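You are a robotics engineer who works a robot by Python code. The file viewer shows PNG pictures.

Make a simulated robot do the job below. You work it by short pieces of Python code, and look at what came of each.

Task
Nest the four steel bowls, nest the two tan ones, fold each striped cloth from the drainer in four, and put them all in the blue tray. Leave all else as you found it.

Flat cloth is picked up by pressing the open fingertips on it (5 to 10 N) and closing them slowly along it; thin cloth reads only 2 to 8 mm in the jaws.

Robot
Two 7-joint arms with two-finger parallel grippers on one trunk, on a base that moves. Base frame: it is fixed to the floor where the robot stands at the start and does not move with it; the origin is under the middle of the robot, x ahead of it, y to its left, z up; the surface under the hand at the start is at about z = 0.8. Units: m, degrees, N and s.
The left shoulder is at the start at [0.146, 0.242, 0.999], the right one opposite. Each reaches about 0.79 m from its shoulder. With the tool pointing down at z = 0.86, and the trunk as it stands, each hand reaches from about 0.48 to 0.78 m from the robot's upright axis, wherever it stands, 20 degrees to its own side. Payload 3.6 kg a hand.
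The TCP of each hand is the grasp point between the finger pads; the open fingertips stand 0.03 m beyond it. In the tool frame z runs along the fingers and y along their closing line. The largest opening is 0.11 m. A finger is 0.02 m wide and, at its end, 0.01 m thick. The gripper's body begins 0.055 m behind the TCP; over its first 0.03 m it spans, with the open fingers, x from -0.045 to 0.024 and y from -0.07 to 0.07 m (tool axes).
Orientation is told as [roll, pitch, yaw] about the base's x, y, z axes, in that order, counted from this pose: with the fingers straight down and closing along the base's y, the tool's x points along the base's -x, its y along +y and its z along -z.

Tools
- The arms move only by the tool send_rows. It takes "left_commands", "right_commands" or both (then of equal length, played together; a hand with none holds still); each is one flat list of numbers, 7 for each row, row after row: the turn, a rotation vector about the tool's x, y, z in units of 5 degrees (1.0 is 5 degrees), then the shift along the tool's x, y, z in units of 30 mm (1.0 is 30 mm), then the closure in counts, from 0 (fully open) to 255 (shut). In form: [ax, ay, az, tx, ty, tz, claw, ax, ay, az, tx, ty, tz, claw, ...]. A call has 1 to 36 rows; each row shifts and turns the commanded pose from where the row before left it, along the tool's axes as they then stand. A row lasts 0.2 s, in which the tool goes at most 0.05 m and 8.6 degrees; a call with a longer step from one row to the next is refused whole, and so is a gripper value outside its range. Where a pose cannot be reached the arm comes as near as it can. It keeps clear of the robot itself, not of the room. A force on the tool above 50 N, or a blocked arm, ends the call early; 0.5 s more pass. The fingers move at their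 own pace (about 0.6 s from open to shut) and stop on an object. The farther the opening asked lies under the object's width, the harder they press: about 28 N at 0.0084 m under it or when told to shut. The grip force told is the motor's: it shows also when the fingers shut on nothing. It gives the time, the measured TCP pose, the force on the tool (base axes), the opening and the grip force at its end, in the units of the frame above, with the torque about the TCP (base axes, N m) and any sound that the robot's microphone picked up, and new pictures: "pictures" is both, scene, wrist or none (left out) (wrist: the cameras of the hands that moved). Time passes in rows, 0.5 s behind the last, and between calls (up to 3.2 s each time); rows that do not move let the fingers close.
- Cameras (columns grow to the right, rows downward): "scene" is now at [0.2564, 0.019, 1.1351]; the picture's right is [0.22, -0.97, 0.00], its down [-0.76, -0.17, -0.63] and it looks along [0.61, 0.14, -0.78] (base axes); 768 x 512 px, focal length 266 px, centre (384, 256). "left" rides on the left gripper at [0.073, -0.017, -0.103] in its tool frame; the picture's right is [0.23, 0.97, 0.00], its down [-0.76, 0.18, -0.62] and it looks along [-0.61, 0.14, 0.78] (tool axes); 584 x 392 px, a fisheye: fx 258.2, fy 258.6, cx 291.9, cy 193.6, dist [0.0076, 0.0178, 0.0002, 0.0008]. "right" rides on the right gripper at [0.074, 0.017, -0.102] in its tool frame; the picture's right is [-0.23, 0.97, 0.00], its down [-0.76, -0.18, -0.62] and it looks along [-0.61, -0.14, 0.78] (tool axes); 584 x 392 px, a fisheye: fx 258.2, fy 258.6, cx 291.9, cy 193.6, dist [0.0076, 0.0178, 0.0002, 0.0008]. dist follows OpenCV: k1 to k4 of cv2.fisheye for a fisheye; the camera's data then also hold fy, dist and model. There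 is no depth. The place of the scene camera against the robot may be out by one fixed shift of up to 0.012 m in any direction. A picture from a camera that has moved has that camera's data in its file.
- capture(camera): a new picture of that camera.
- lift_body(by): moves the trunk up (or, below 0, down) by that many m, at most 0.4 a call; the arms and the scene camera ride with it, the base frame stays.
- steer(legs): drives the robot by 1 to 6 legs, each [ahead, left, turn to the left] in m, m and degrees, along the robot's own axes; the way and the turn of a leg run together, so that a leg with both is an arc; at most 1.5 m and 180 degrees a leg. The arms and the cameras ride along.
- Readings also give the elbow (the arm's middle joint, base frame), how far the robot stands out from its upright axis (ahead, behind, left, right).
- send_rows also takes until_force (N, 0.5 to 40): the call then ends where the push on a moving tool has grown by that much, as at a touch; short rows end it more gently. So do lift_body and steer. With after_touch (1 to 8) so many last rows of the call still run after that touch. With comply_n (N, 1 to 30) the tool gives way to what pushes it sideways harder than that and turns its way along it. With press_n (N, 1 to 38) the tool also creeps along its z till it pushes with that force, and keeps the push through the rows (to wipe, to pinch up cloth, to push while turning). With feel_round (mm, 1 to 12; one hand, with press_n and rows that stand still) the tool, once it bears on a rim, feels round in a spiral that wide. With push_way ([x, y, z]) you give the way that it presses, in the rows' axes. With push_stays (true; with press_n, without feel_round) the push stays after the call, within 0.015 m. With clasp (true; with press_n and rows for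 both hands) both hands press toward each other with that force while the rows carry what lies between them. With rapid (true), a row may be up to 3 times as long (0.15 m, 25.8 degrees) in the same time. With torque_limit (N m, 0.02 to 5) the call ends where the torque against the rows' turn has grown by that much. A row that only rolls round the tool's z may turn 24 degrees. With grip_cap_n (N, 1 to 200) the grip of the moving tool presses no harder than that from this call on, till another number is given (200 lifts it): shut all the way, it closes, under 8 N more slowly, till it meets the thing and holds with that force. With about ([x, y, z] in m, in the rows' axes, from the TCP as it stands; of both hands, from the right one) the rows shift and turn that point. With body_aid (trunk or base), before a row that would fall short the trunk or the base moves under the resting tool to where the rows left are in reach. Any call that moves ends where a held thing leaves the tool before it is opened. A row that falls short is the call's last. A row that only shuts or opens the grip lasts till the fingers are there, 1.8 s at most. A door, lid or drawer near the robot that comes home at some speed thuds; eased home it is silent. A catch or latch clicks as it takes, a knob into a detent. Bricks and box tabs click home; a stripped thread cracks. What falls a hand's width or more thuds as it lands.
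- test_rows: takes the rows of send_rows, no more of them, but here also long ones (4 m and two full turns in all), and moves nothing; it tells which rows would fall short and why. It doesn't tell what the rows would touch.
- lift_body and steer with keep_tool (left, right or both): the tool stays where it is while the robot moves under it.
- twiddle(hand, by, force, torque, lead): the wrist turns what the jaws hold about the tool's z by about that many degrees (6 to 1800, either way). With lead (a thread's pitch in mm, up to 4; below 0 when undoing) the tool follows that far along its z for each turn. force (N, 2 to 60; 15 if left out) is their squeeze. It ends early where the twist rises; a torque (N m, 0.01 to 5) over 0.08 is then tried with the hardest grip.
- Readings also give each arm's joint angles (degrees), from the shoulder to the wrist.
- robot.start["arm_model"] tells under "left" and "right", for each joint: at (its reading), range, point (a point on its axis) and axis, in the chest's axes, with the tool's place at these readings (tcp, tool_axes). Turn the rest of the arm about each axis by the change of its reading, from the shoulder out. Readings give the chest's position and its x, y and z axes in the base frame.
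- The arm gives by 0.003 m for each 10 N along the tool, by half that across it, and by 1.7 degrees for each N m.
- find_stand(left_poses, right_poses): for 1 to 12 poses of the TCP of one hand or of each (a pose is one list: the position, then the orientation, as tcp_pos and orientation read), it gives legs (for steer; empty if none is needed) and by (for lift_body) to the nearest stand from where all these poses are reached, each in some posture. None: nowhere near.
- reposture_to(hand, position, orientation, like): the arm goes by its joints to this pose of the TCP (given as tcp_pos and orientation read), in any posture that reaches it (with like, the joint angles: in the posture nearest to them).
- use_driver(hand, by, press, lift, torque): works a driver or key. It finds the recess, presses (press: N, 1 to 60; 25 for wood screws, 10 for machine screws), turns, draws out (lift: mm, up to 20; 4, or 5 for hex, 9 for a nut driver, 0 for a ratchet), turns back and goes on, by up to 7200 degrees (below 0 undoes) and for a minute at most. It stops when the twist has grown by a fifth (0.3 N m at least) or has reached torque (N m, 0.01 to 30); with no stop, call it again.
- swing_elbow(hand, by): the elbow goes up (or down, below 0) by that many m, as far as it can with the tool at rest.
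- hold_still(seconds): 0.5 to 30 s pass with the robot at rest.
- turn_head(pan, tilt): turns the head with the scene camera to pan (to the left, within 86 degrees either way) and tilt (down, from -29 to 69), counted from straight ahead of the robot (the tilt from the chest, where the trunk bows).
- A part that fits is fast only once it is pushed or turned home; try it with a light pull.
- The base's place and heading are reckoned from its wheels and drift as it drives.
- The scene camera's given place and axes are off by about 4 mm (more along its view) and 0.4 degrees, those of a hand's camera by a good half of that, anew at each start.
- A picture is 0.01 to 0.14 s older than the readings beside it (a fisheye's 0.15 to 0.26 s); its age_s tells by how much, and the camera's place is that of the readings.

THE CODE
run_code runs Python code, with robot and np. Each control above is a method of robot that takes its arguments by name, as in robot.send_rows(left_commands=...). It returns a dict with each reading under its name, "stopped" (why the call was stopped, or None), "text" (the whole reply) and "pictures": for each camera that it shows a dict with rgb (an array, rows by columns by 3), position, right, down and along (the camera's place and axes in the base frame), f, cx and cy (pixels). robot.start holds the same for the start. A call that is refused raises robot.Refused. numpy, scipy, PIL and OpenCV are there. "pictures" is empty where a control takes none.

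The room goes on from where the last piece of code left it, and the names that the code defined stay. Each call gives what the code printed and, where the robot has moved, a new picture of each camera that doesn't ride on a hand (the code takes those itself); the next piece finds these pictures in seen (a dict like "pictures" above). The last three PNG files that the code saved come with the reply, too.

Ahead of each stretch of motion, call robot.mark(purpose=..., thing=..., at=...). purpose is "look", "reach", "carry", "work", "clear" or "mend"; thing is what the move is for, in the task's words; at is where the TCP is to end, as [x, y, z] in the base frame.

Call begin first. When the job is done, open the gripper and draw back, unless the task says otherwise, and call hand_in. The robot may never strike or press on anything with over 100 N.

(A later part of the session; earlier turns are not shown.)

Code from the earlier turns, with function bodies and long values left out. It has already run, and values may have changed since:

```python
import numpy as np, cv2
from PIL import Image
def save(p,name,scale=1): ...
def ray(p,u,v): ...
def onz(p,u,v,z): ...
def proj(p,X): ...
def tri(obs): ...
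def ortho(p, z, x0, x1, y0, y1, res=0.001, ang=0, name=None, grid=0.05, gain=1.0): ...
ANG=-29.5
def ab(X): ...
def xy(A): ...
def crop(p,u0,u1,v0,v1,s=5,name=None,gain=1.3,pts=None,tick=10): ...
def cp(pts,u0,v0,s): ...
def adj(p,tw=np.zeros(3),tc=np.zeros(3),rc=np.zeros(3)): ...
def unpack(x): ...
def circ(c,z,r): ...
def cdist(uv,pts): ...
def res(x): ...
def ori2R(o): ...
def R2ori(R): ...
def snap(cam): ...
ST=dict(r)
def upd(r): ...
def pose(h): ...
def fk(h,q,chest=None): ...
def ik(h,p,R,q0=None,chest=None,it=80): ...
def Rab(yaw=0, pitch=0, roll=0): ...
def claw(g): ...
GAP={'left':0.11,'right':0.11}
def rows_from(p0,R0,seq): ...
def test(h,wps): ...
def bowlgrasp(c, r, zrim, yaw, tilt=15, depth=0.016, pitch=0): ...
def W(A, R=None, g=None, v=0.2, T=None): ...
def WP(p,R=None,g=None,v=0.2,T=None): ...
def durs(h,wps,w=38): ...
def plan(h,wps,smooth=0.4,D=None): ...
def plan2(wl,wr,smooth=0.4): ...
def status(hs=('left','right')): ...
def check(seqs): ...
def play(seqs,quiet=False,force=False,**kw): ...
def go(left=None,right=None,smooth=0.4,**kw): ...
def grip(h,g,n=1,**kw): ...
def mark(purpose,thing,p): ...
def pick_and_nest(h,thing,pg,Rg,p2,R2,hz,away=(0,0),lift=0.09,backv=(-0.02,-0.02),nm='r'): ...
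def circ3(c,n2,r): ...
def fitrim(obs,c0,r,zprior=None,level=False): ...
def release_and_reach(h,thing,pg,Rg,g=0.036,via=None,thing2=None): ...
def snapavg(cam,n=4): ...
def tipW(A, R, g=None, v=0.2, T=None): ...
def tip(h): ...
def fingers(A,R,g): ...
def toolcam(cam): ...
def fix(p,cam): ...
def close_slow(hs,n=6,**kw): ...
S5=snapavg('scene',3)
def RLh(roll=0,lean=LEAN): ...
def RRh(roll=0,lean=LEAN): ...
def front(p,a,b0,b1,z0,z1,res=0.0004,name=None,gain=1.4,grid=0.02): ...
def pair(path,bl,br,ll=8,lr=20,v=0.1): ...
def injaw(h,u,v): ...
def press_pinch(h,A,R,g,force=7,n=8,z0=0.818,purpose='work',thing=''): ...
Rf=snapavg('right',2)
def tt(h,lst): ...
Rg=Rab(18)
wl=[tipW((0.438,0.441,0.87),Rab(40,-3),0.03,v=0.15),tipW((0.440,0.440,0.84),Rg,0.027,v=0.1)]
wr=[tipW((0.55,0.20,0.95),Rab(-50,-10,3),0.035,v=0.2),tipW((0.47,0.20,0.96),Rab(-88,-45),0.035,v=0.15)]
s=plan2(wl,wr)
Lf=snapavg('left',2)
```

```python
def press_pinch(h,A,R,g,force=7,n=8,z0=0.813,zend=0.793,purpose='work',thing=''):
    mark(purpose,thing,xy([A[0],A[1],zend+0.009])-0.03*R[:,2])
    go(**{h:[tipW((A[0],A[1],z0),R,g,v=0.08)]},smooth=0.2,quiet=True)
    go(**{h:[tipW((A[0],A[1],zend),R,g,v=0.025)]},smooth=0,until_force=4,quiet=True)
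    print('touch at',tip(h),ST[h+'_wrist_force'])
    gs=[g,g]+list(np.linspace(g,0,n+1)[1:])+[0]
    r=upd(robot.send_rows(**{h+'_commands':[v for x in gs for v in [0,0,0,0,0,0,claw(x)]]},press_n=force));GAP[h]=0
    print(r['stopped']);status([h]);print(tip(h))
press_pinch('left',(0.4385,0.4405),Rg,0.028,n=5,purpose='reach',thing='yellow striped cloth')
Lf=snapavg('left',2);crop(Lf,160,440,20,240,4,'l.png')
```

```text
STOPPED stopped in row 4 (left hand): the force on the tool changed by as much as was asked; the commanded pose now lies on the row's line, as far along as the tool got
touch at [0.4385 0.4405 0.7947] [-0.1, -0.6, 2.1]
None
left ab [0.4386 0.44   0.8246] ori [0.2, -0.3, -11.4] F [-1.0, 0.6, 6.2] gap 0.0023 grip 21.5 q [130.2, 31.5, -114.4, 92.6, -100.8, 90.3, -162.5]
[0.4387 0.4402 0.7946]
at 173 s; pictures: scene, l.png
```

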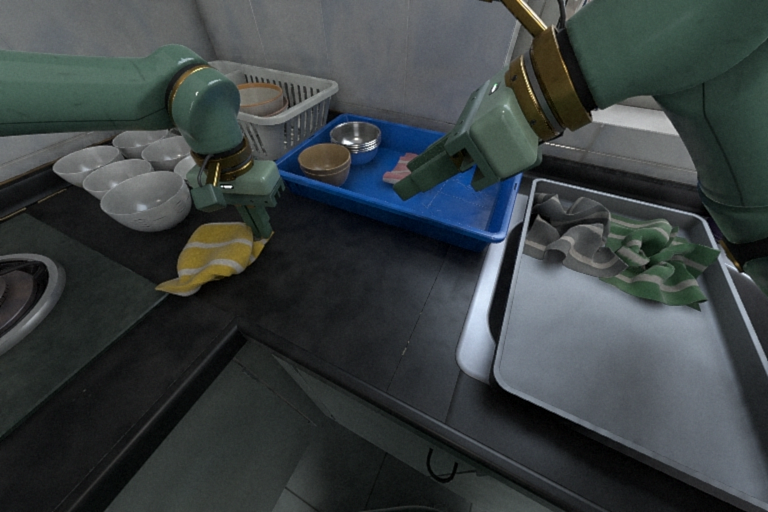

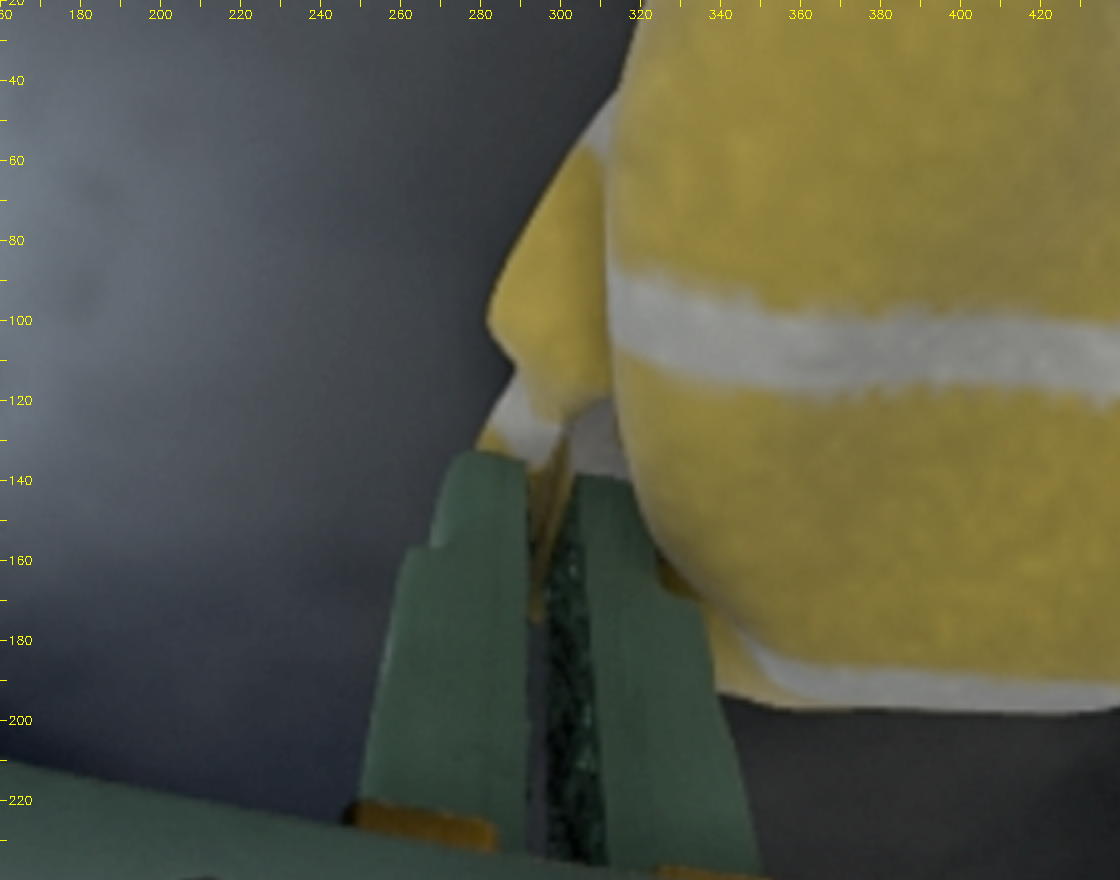

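```python
wl=[tipW((0.425,0.445,0.88),Rab(28),v=0.1),tipW((0.41,0.43,1.0),Rab(60,-15),v=0.15),tipW((0.44,0.38,1.11),Rab(90,-38),v=0.12)]
s=plan2(wl,None);print(check(s),len(s['left']))
mark('carry','yellow striped cloth',wl[-1]['p'])
play(s)
```

```text
every row is in reach 16
left ab [0.4403 0.3988 1.1307] ori [0.2, 38.2, 60.5] F [-0.3, -0.4, -0.5] gap 0.0023 grip 21.8 q [147.4, 22.7, -105.5, 51.1, -73.9, 135.7, -128.5]
  rows 16 err [ 0.0004  0.0002 -0.0029] 0.3 chest [0.1291, -0.0001, 1.0032]
at 177 s; pictures: scene
```

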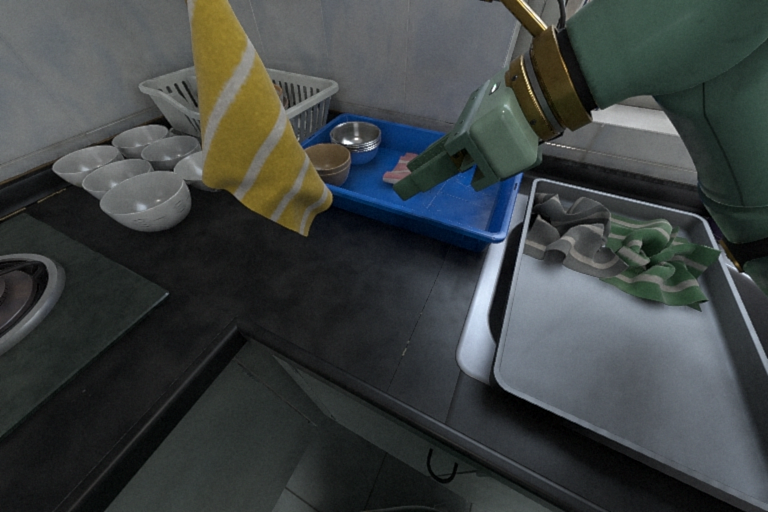

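```python
S8=snapavg('scene',2);Rf=snapavg('right',2);Lf=snap('left')
crop(S8,150,400,0,260,4.5,'s.png');crop(Rf,150,450,0,240,4,'r.png');crop(Lf,150,450,0,240,3,'l.png')
```

```text
at 181 s; pictures: s.png, r.png, l.png
```

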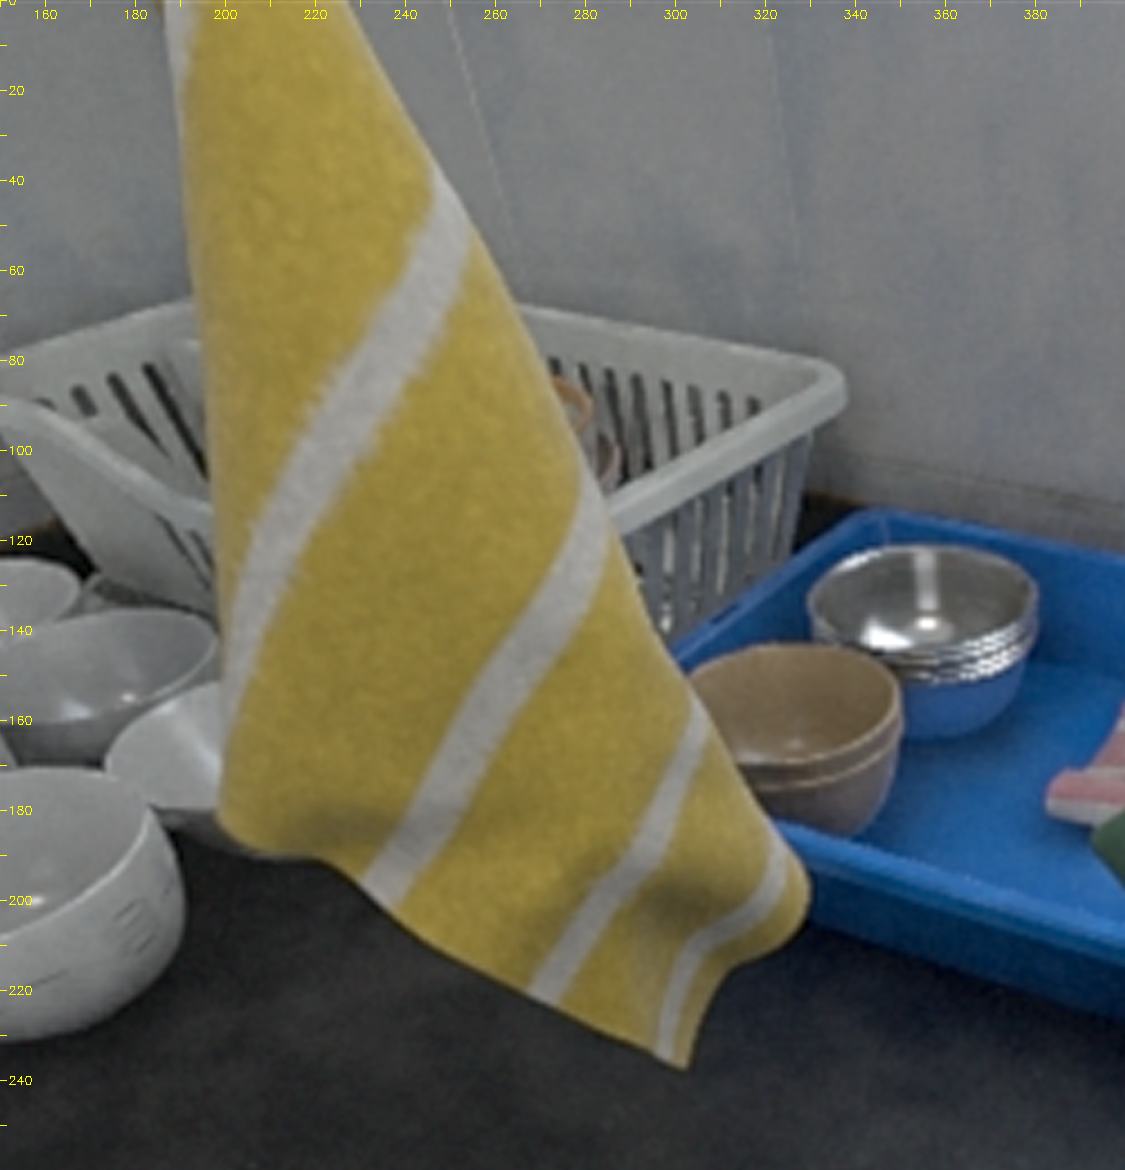

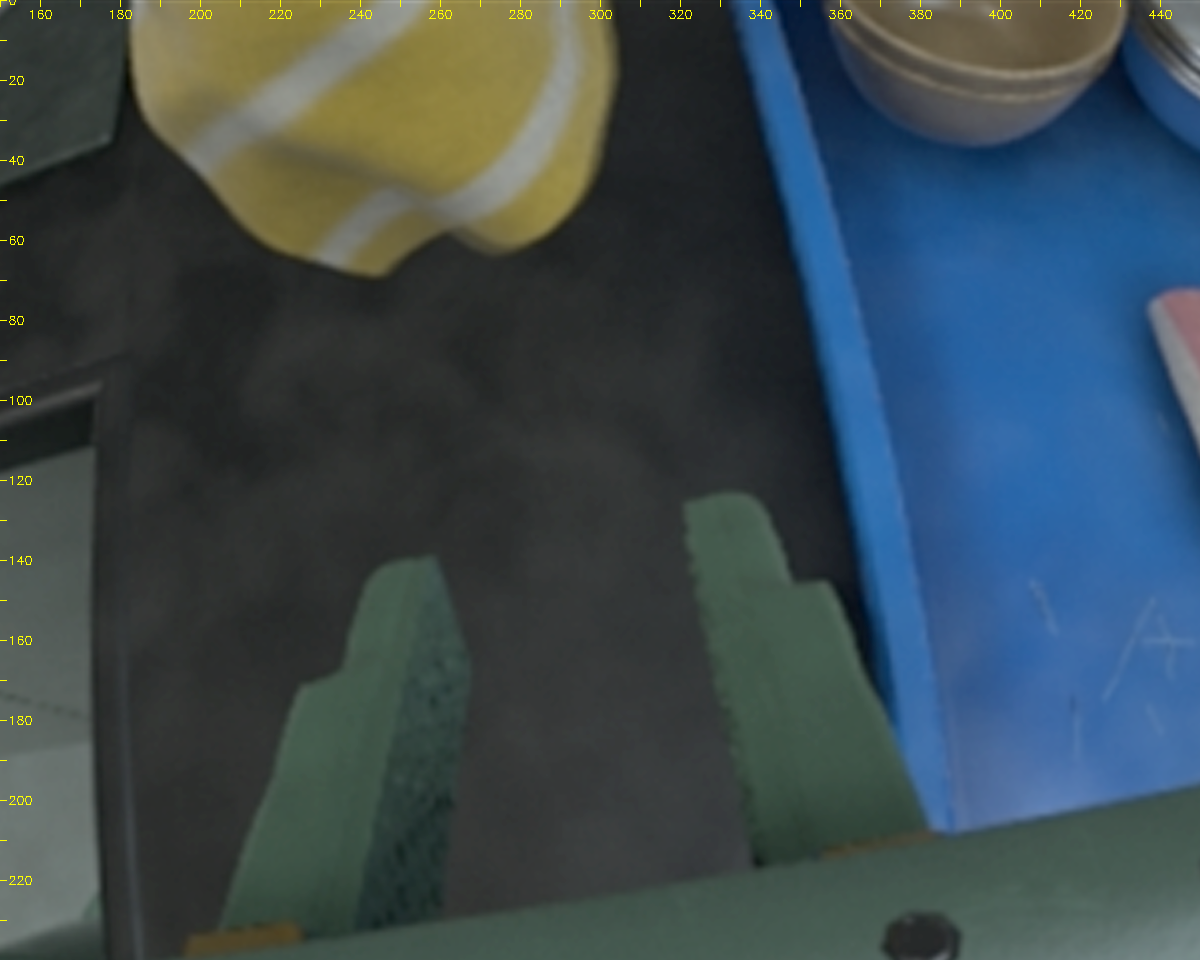

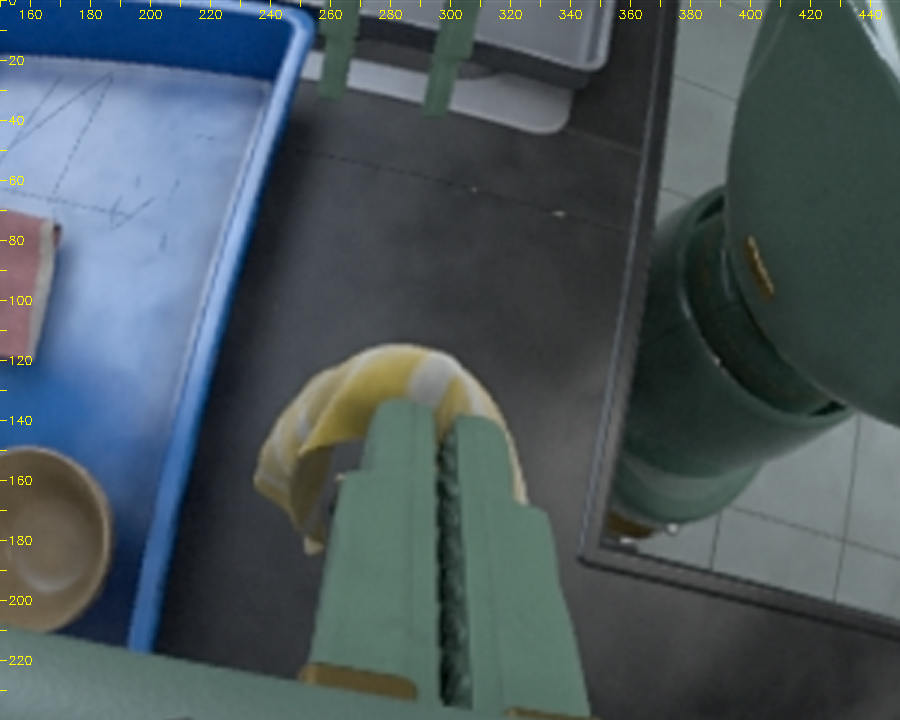

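```python
def onsphere(p,u,v,c,r):
    d=ray(p,u,v);o=p['position']-xy(c);b=o@d;t=-b+np.sqrt(max(b*b-(o@o-r*r),0));return ab(p['position']+t*d)
tl=tip('left');print(tl)
for uv,r in [((254,184),0.215),((254,184),0.23),((235,161),0.23),((250,150),0.08),((250,150),0.12),((325,166),0.18)]:
    X=onsphere(Lf,*uv,tl,r);print(uv,r,X,X-tl)
for k,o in dict(low=[(S8,302,237),(Rf,244,69)],lobe=[(S8,329,203),(Rf,285,58)],s4=[(S8,271,222),(Rf,200,42)]).items():
    X,e=tri(o);print(k,ab(X),e,np.linalg.norm(ab(X)-tl),proj(Lf,X))
crop(Lf,220,340,100,200,9,'l.png')
```

```text
[0.4402 0.3803 1.1071]
(254, 184) 0.215 [0.4614 0.3992 0.894 ] [ 0.0212  0.0189 -0.2131]
(254, 184) 0.23 [0.4615 0.3989 0.8789] [ 0.0213  0.0186 -0.2283]
(235, 161) 0.23 [0.4944 0.3715 0.8838] [ 0.0542 -0.0088 -0.2233]
(250, 150) 0.08 [0.4693 0.3734 1.0329] [ 0.0291 -0.0068 -0.0742]
(250, 150) 0.12 [0.4712 0.3675 0.9919] [ 0.031  -0.0127 -0.1152]
(325, 166) 0.18 [0.3779 0.3615 0.9393] [-0.0623 -0.0188 -0.1678]
low [0.4149 0.333  0.8606] [array([-1.2, -0.9]), array([0.5, 1.7])] 0.2522741201883476 [[291.606  147.7652]]
lobe [0.4661 0.3138 0.8901] [array([-0.9, -0.7]), array([0.4, 1.5])] 0.22846695338670645 [[262.0801 124.8686]]
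s4 [0.385  0.3437 0.9121] [array([-2.4, -2.1]), array([1.1, 3.3])] 0.20593244015371998 [[316.8546 153.9526]]
at 181 s; pictures: l.png
```

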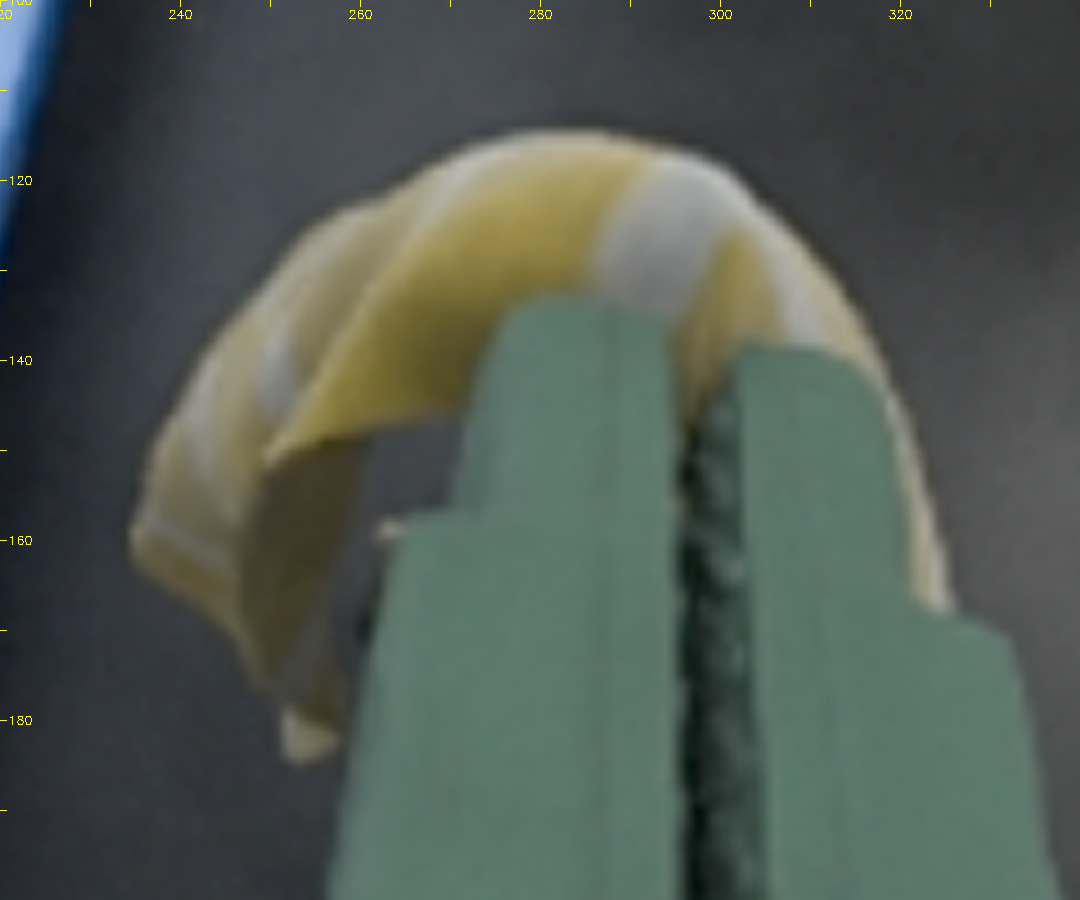

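```python
wl=[tipW((0.44,0.385,1.11),Rab(85,42),v=0.12)]
s=plan2(wl,None);print(check(s),len(s['left']))
mark('work','yellow striped cloth',wl[-1]['p'])
play(s)
```

```text
every row is in reach 13
left ab [0.4379 0.3649 1.1323] ori [-0.2, -42.4, 55.5] F [0.4, -0.3, 0.1] gap 0.0023 grip 21.3 q [168.8, 3.7, -117.4, 78.4, -118.2, 132.7, -119.5]
  rows 13 err [-0.0004  0.0001  0.    ] 0.4 chest [0.1292, -0.0001, 1.0028]
at 186 s; pictures: scene
```

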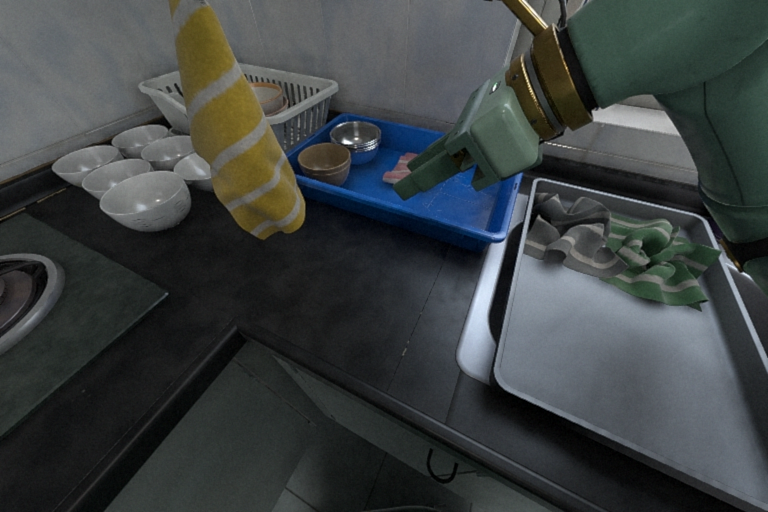

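```python
S8=snapavg('scene',2);Rf=snapavg('right',2);Lf=snap('left')
crop(S8,150,400,0,260,4,'s.png');crop(Rf,150,400,0,160,5,'r.png');crop(Lf,180,420,0,180,5,'l.png')
```

```text
at 188 s; pictures: s.png, r.png, l.png
```

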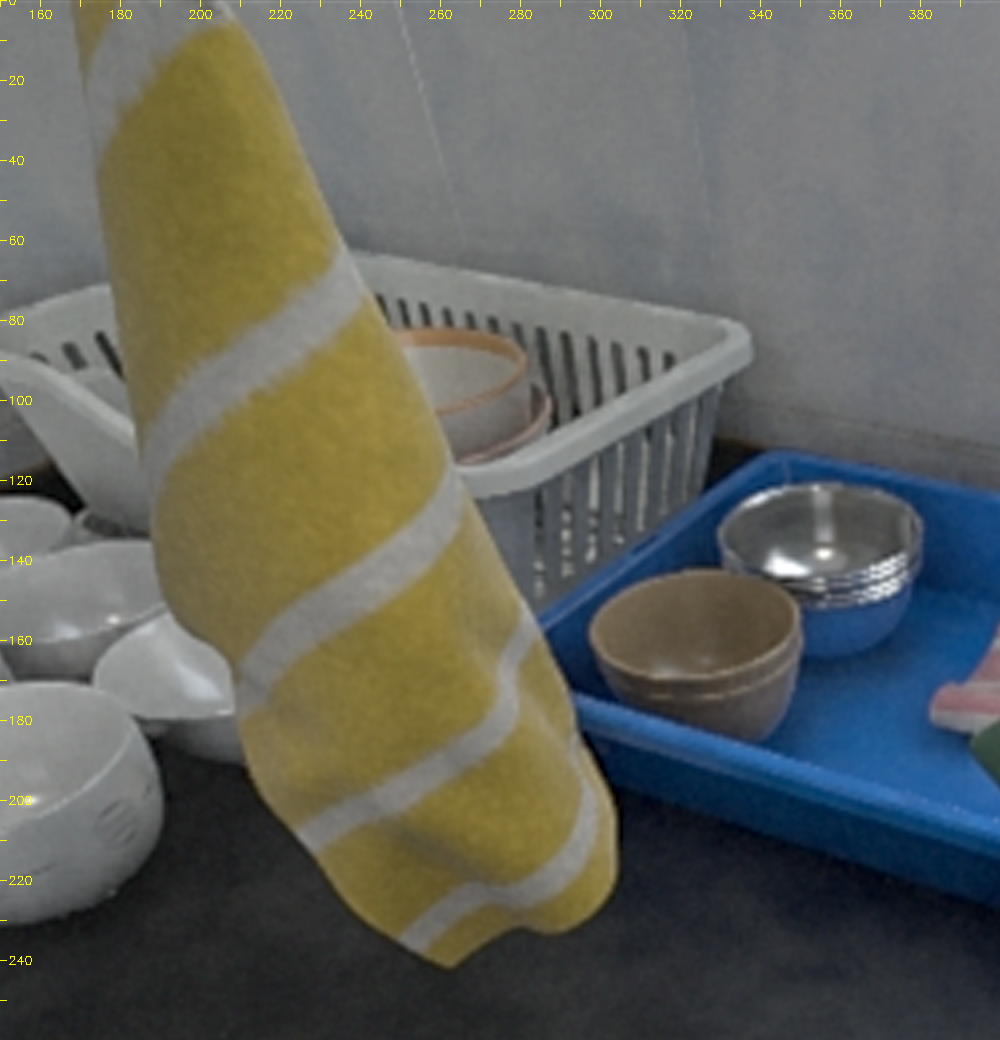

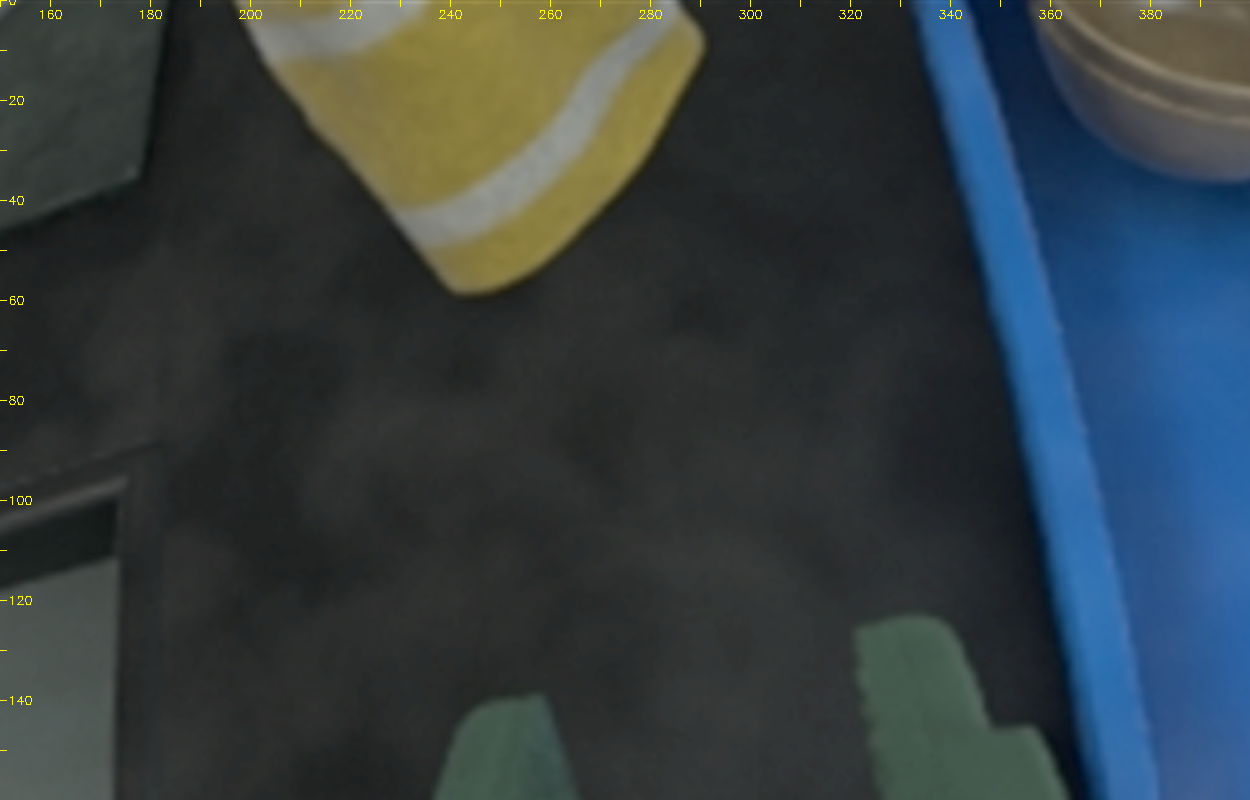

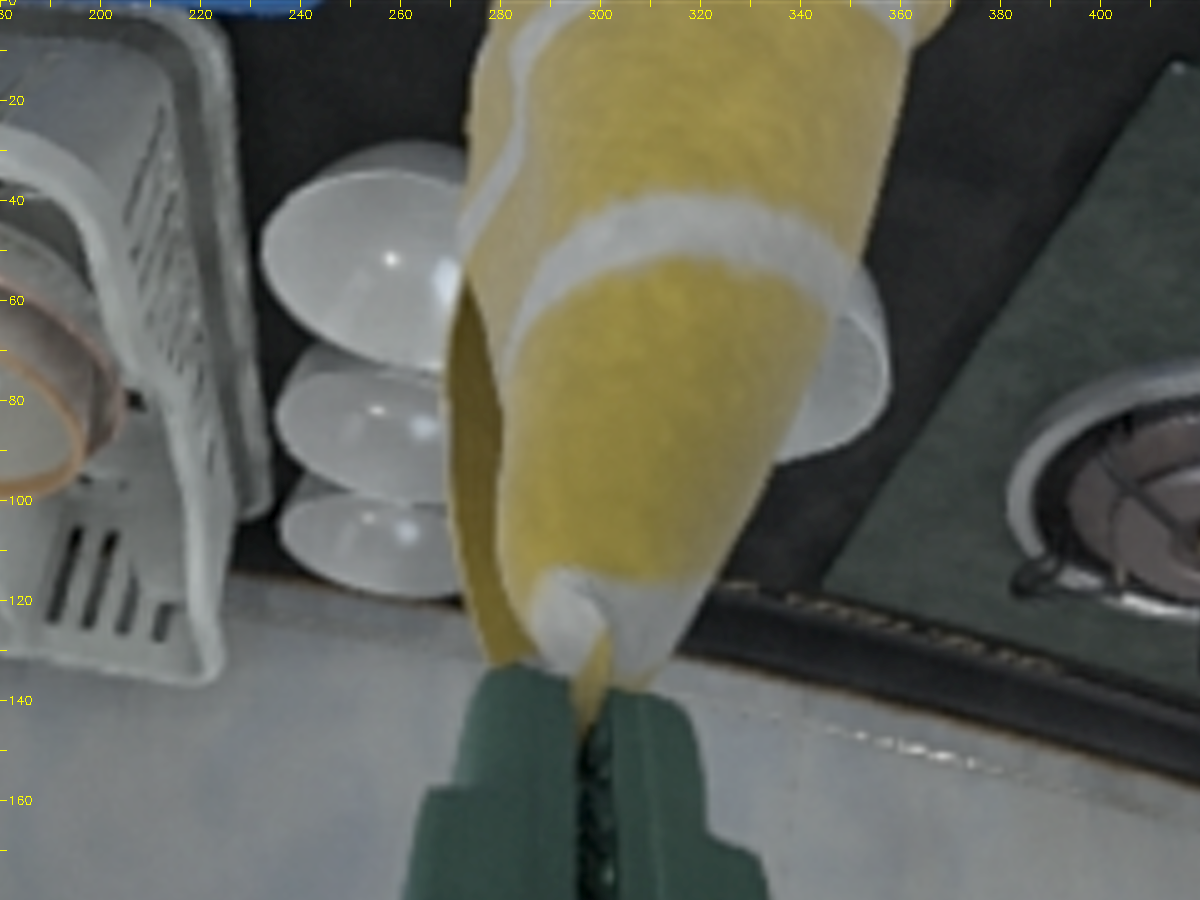

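```python
wl=[tipW((0.445,0.38,1.115),Rab(150,-5),v=0.12),tipW((0.455,0.375,1.125),Rab(218,-38),v=0.12)]
s=plan2(wl,None);print(check(s),len(s['left']))
mark('work','yellow striped cloth',wl[-1]['p'])
play(s)
```

```text
every row is in reach 23
left ab [0.441  0.3638 1.1487] ori [0.1, 37.7, -171.3] F [0.2, 0.2, 0.6] gap 0.0023 grip 21.2 q [150.9, 23.5, -83.0, 93.0, -135.3, 129.0, 30.0]
  rows 23 err [ 0.0006 -0.0001  0.0001] 0.3 chest [0.1288, -0.0002, 1.0034]
at 193 s; pictures: scene
```

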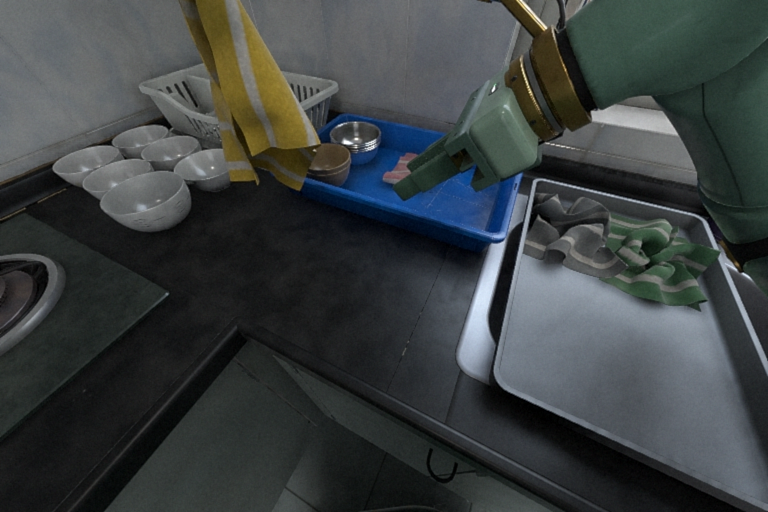

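```python
S8=snapavg('scene',2);Rf=snapavg('right',2);Lf=snap('left')
crop(S8,160,360,0,220,5,'s.png');crop(Rf,150,400,0,160,4,'r.png');crop(Lf,200,380,60,220,6,'l.png')
```

```text
at 195 s; pictures: s.png, r.png, l.png
```

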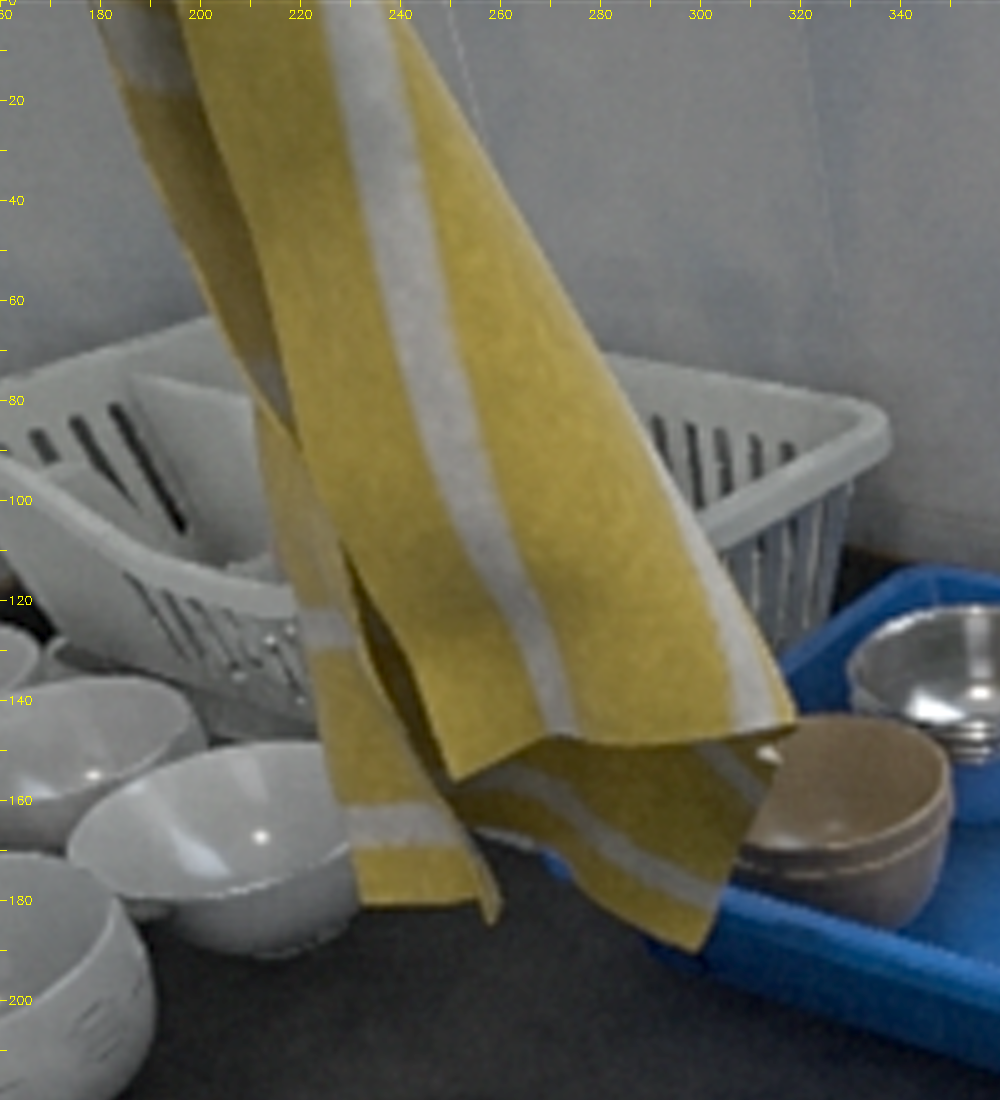

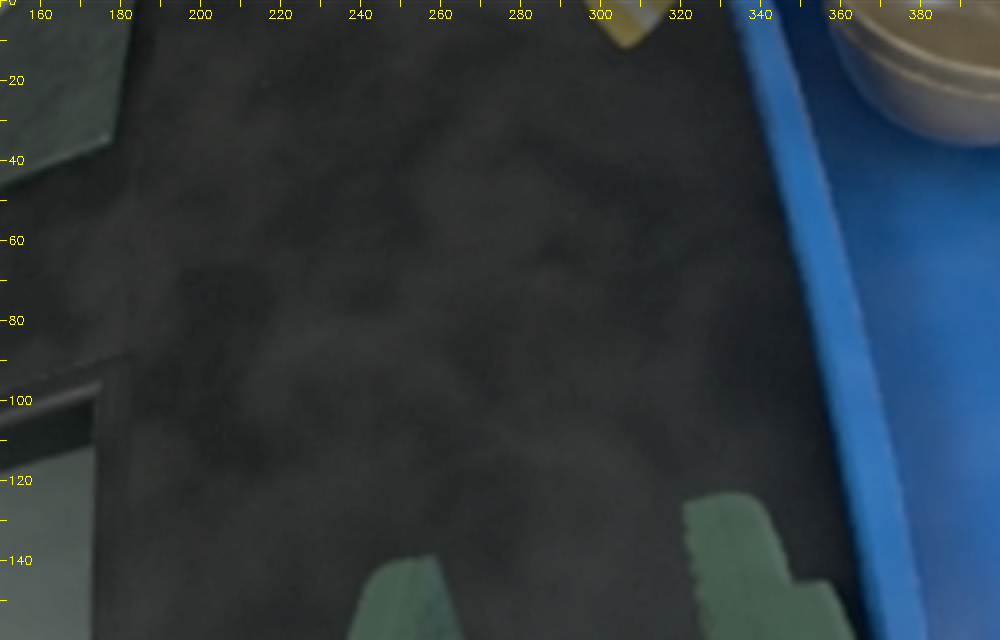

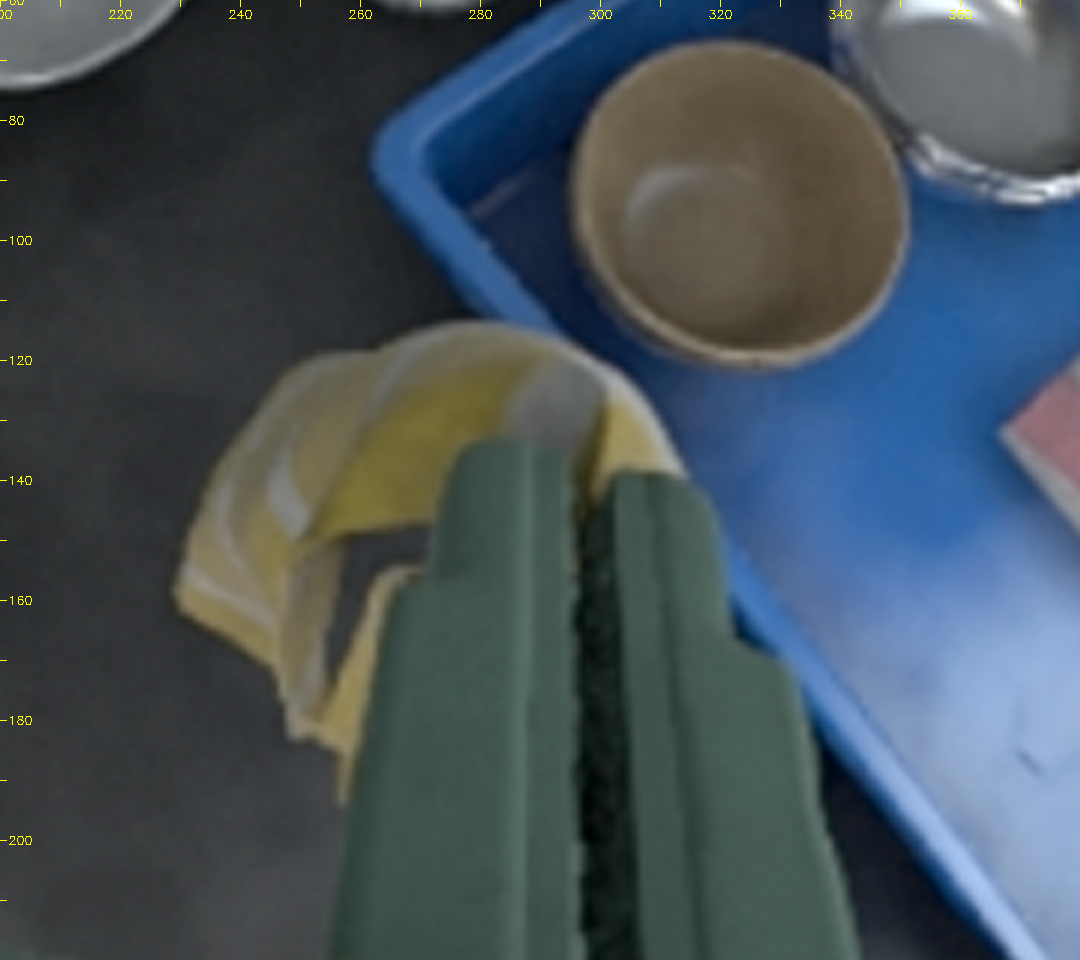

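```python
tl=tip('left');print(tl)
for k,o in dict(clong=[(S8,258,185),(Lf,249,183)],cshort=[(S8,251,156),(Lf,257,194)],lobe=[(S8,232,181),(Lf,229,160)],mid=[(S8,256,180),(Lf,246,171)],low=[(S8,299,190),(Rf,306,12)]).items():
    X,e=tri(o);print(k,ab(X),e,np.linalg.norm(ab(X)-tl))
print(onsphere(S8,319,144,tl,0.175),onsphere(S8,270,147,tl,0.17))
```

```text
[0.4555 0.3751 1.125 ]
clong [0.4214 0.3846 0.9282] [array([ 0.3, -0.1]), array([-0.3,  0. ])] 0.1999404306739853
cshort [0.4191 0.3688 0.9738] [array([ 1.9, -0.5]), array([-1.8,  0.1])] 0.15563631356174826
lobe [0.4197 0.4272 0.9243] [array([ 2. , -0.4]), array([-1.8,  0.2])] 0.21032994004662162
mid [0.4301 0.3985 0.9263] [array([-0.8,  0.2]), array([ 0.8, -0.1])] 0.20164321786145747
low [0.4967 0.3949 0.8691] [array([-0.7, -0.7]), array([0.3, 1.2])] 0.25989168284165926
[0.4944 0.3318 0.96  ] [0.4674 0.3922 0.9562]
at 195 s; pictures: none, as the robot has not moved
```

```python
RR=Rab(-90,-78)
M=np.array([0.424,0.406,0.934])
pre=M-ab(RR[:,2])*0.075
wr=[tipW(pre,RR,0.03,v=0.15)]
s=plan2(None,wr+[tipW(M,RR,0.03)]);print(check(s))
mark('reach','yellow striped cloth',wr[-1]['p'])
go(right=wr)
S8=snapavg('scene',2);Rf=snapavg('right',2)
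crop(S8,180,400,60,280,4.5,'s.png');crop(Rf,170,420,0,200,5,'r.png',pts=proj(Rf,np.vstack([xy([0.4214,0.3846,0.9282]),fingers(M,RR,0.033)])))
```

```text
every row is in reach
STOPPED stopped in row 6 (right hand): the arm was blocked (forearm on something outside); the commanded pose is now the measured one
right ab [0.4402 0.2639 0.9675] ori [1.7, 67.2, -117.4] F [-0.3, -1.4, -0.7] gap 0.0315 grip 0.0 q [81.3, 29.4, -48.3, 131.2, -146.6, 76.8, 4.5]
  rows 7 err [-0.0053 -0.0423  0.0117] 10.8 chest [0.1286, -0.0001, 1.0042]
at 198 s; hardest press of base, trunk or arm so far: 41 N; pictures: scene, s.png, r.png
```

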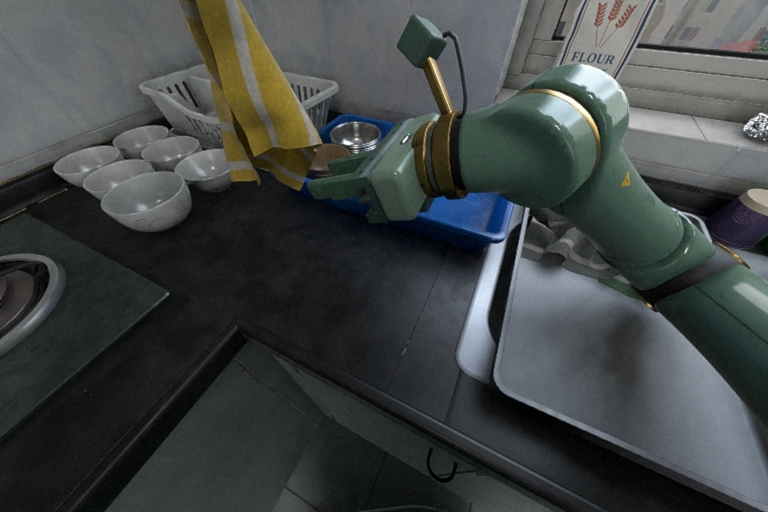

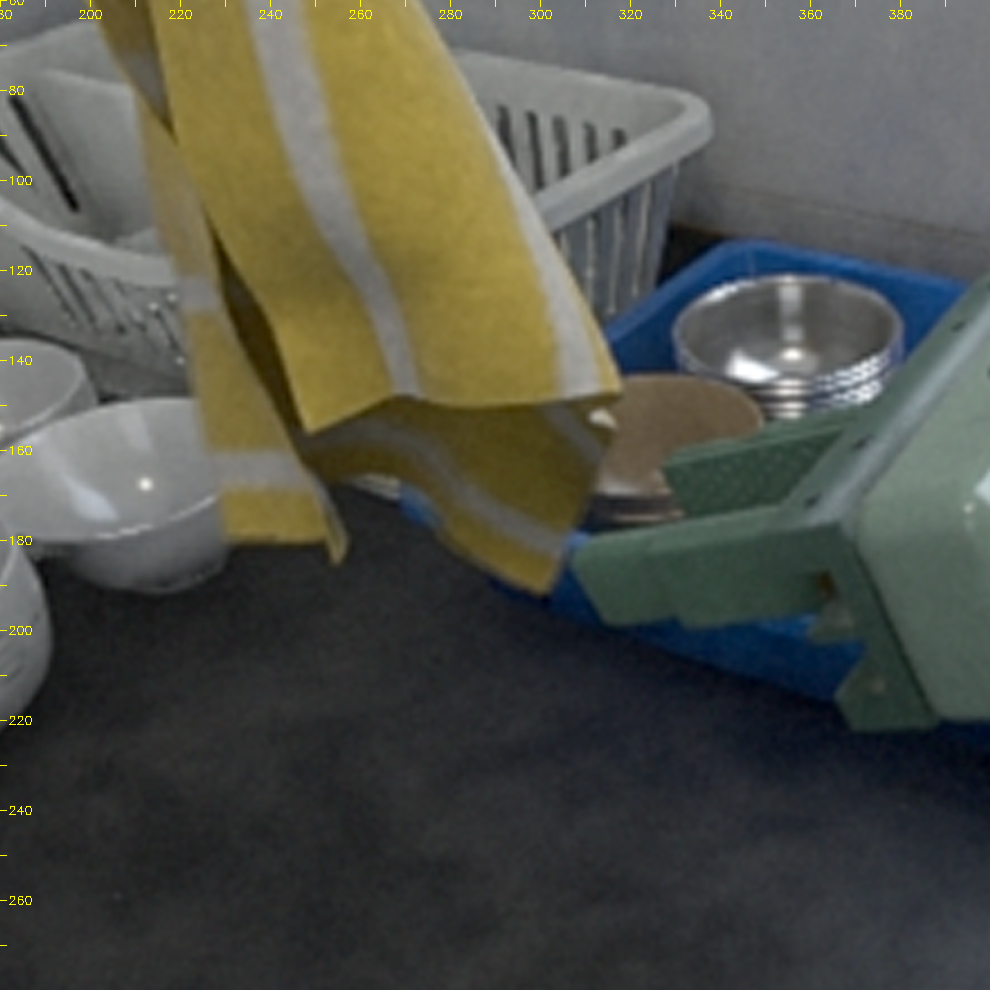

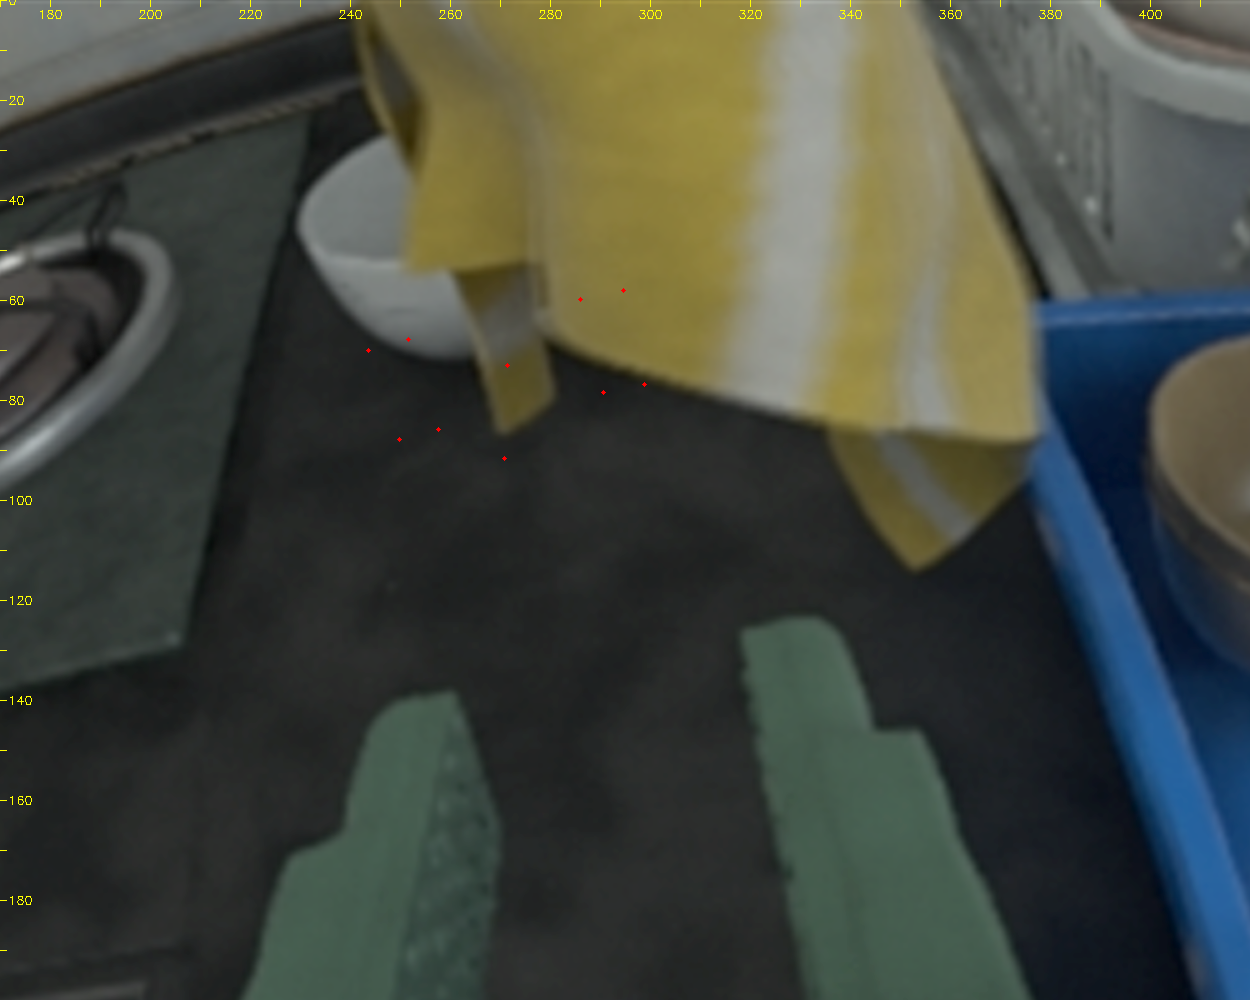

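```python
print(ab(ST['right_elbow']));T,Rt,Pj,A=fk('right',ST['right_joint angles']);print(np.array([ab(p) for p in Pj]))
print(ST['text'])
a=crop(S5,440,768,150,512,2.3,gain=1.3);b=crop(S8,440,768,150,512,2.3,gain=1.3)
Image.fromarray(np.hstack([a,b])).save('s.png')
```

```text
[ 0.535  -0.1293  0.8748]
[[ 0.2133 -0.0791  0.9974]
 [ 0.2468 -0.1383  0.9974]
 [ 0.3312 -0.1434  0.9573]
 [ 0.5352 -0.1293  0.8753]
 [ 0.5217 -0.0489  0.9272]
 [ 0.4411  0.0883  1.0413]
 [ 0.4408  0.139   1.02  ]]
time: 197.2
left_tcp_pos: [0.5625, 0.0994, 1.1492]
left_orientation: [0.0, 37.7, -171.4]
left_wrist_force: [-0.2, -0.5, 0.3]
left_ft_torque: [0.05, 0.0, 0.01]
left_finger_gap: 0.0023
left_grip_force: 21.2
left_joint angles: [150.8, 23.5, -83.0, 93.1, -135.3, 129.0, 30.0]
left_elbow: [0.3719, 0.3399, 1.192]
right_tcp_pos: [0.5131, 0.0129, 0.9675]
right_orientation: [1.7, 67.2, -117.4]
right_wrist_force: [-0.3, -1.4, -0.7]
right_ft_torque: [0.15, -0.04, 0.02]
right_finger_gap: 0.0315
right_grip_force: 0.0
right_joint angles: [81.3, 29.4, -48.3, 131.2, -146.6, 76.8, 4.5]
right_elbow: [0.402, -0.376, 0.8748]
right joints allow a turn about the tool's z of: [190.0, -260.0]
the right forearm leant on something, up to 54 N
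trunk travel left (down, up): [-0.118, 0.645]
robot x, y, heading: [0.0045, 0.002, -0.0]
stands out: [0.59, 0.3, 0.41, 0.45]
chest position: [0.1286, -0.0001, 1.0042]
chest axes: [[0.9347, 0.0002, -0.3554], [-0.0002, 1.0, 0.0], [0.3554, 0.0001, 0.9347]]
head pan, tilt: [-5.1, 50.0]
hardest press of base, trunk or arm so far: 41 N
stops so far: 1
stopped in row 6 (right hand): the arm was blocked (forearm on something outside); the commanded pose is now the measured one
at 198 s; hardest press of base, trunk or arm so far: 41 N; pictures: s.png
```

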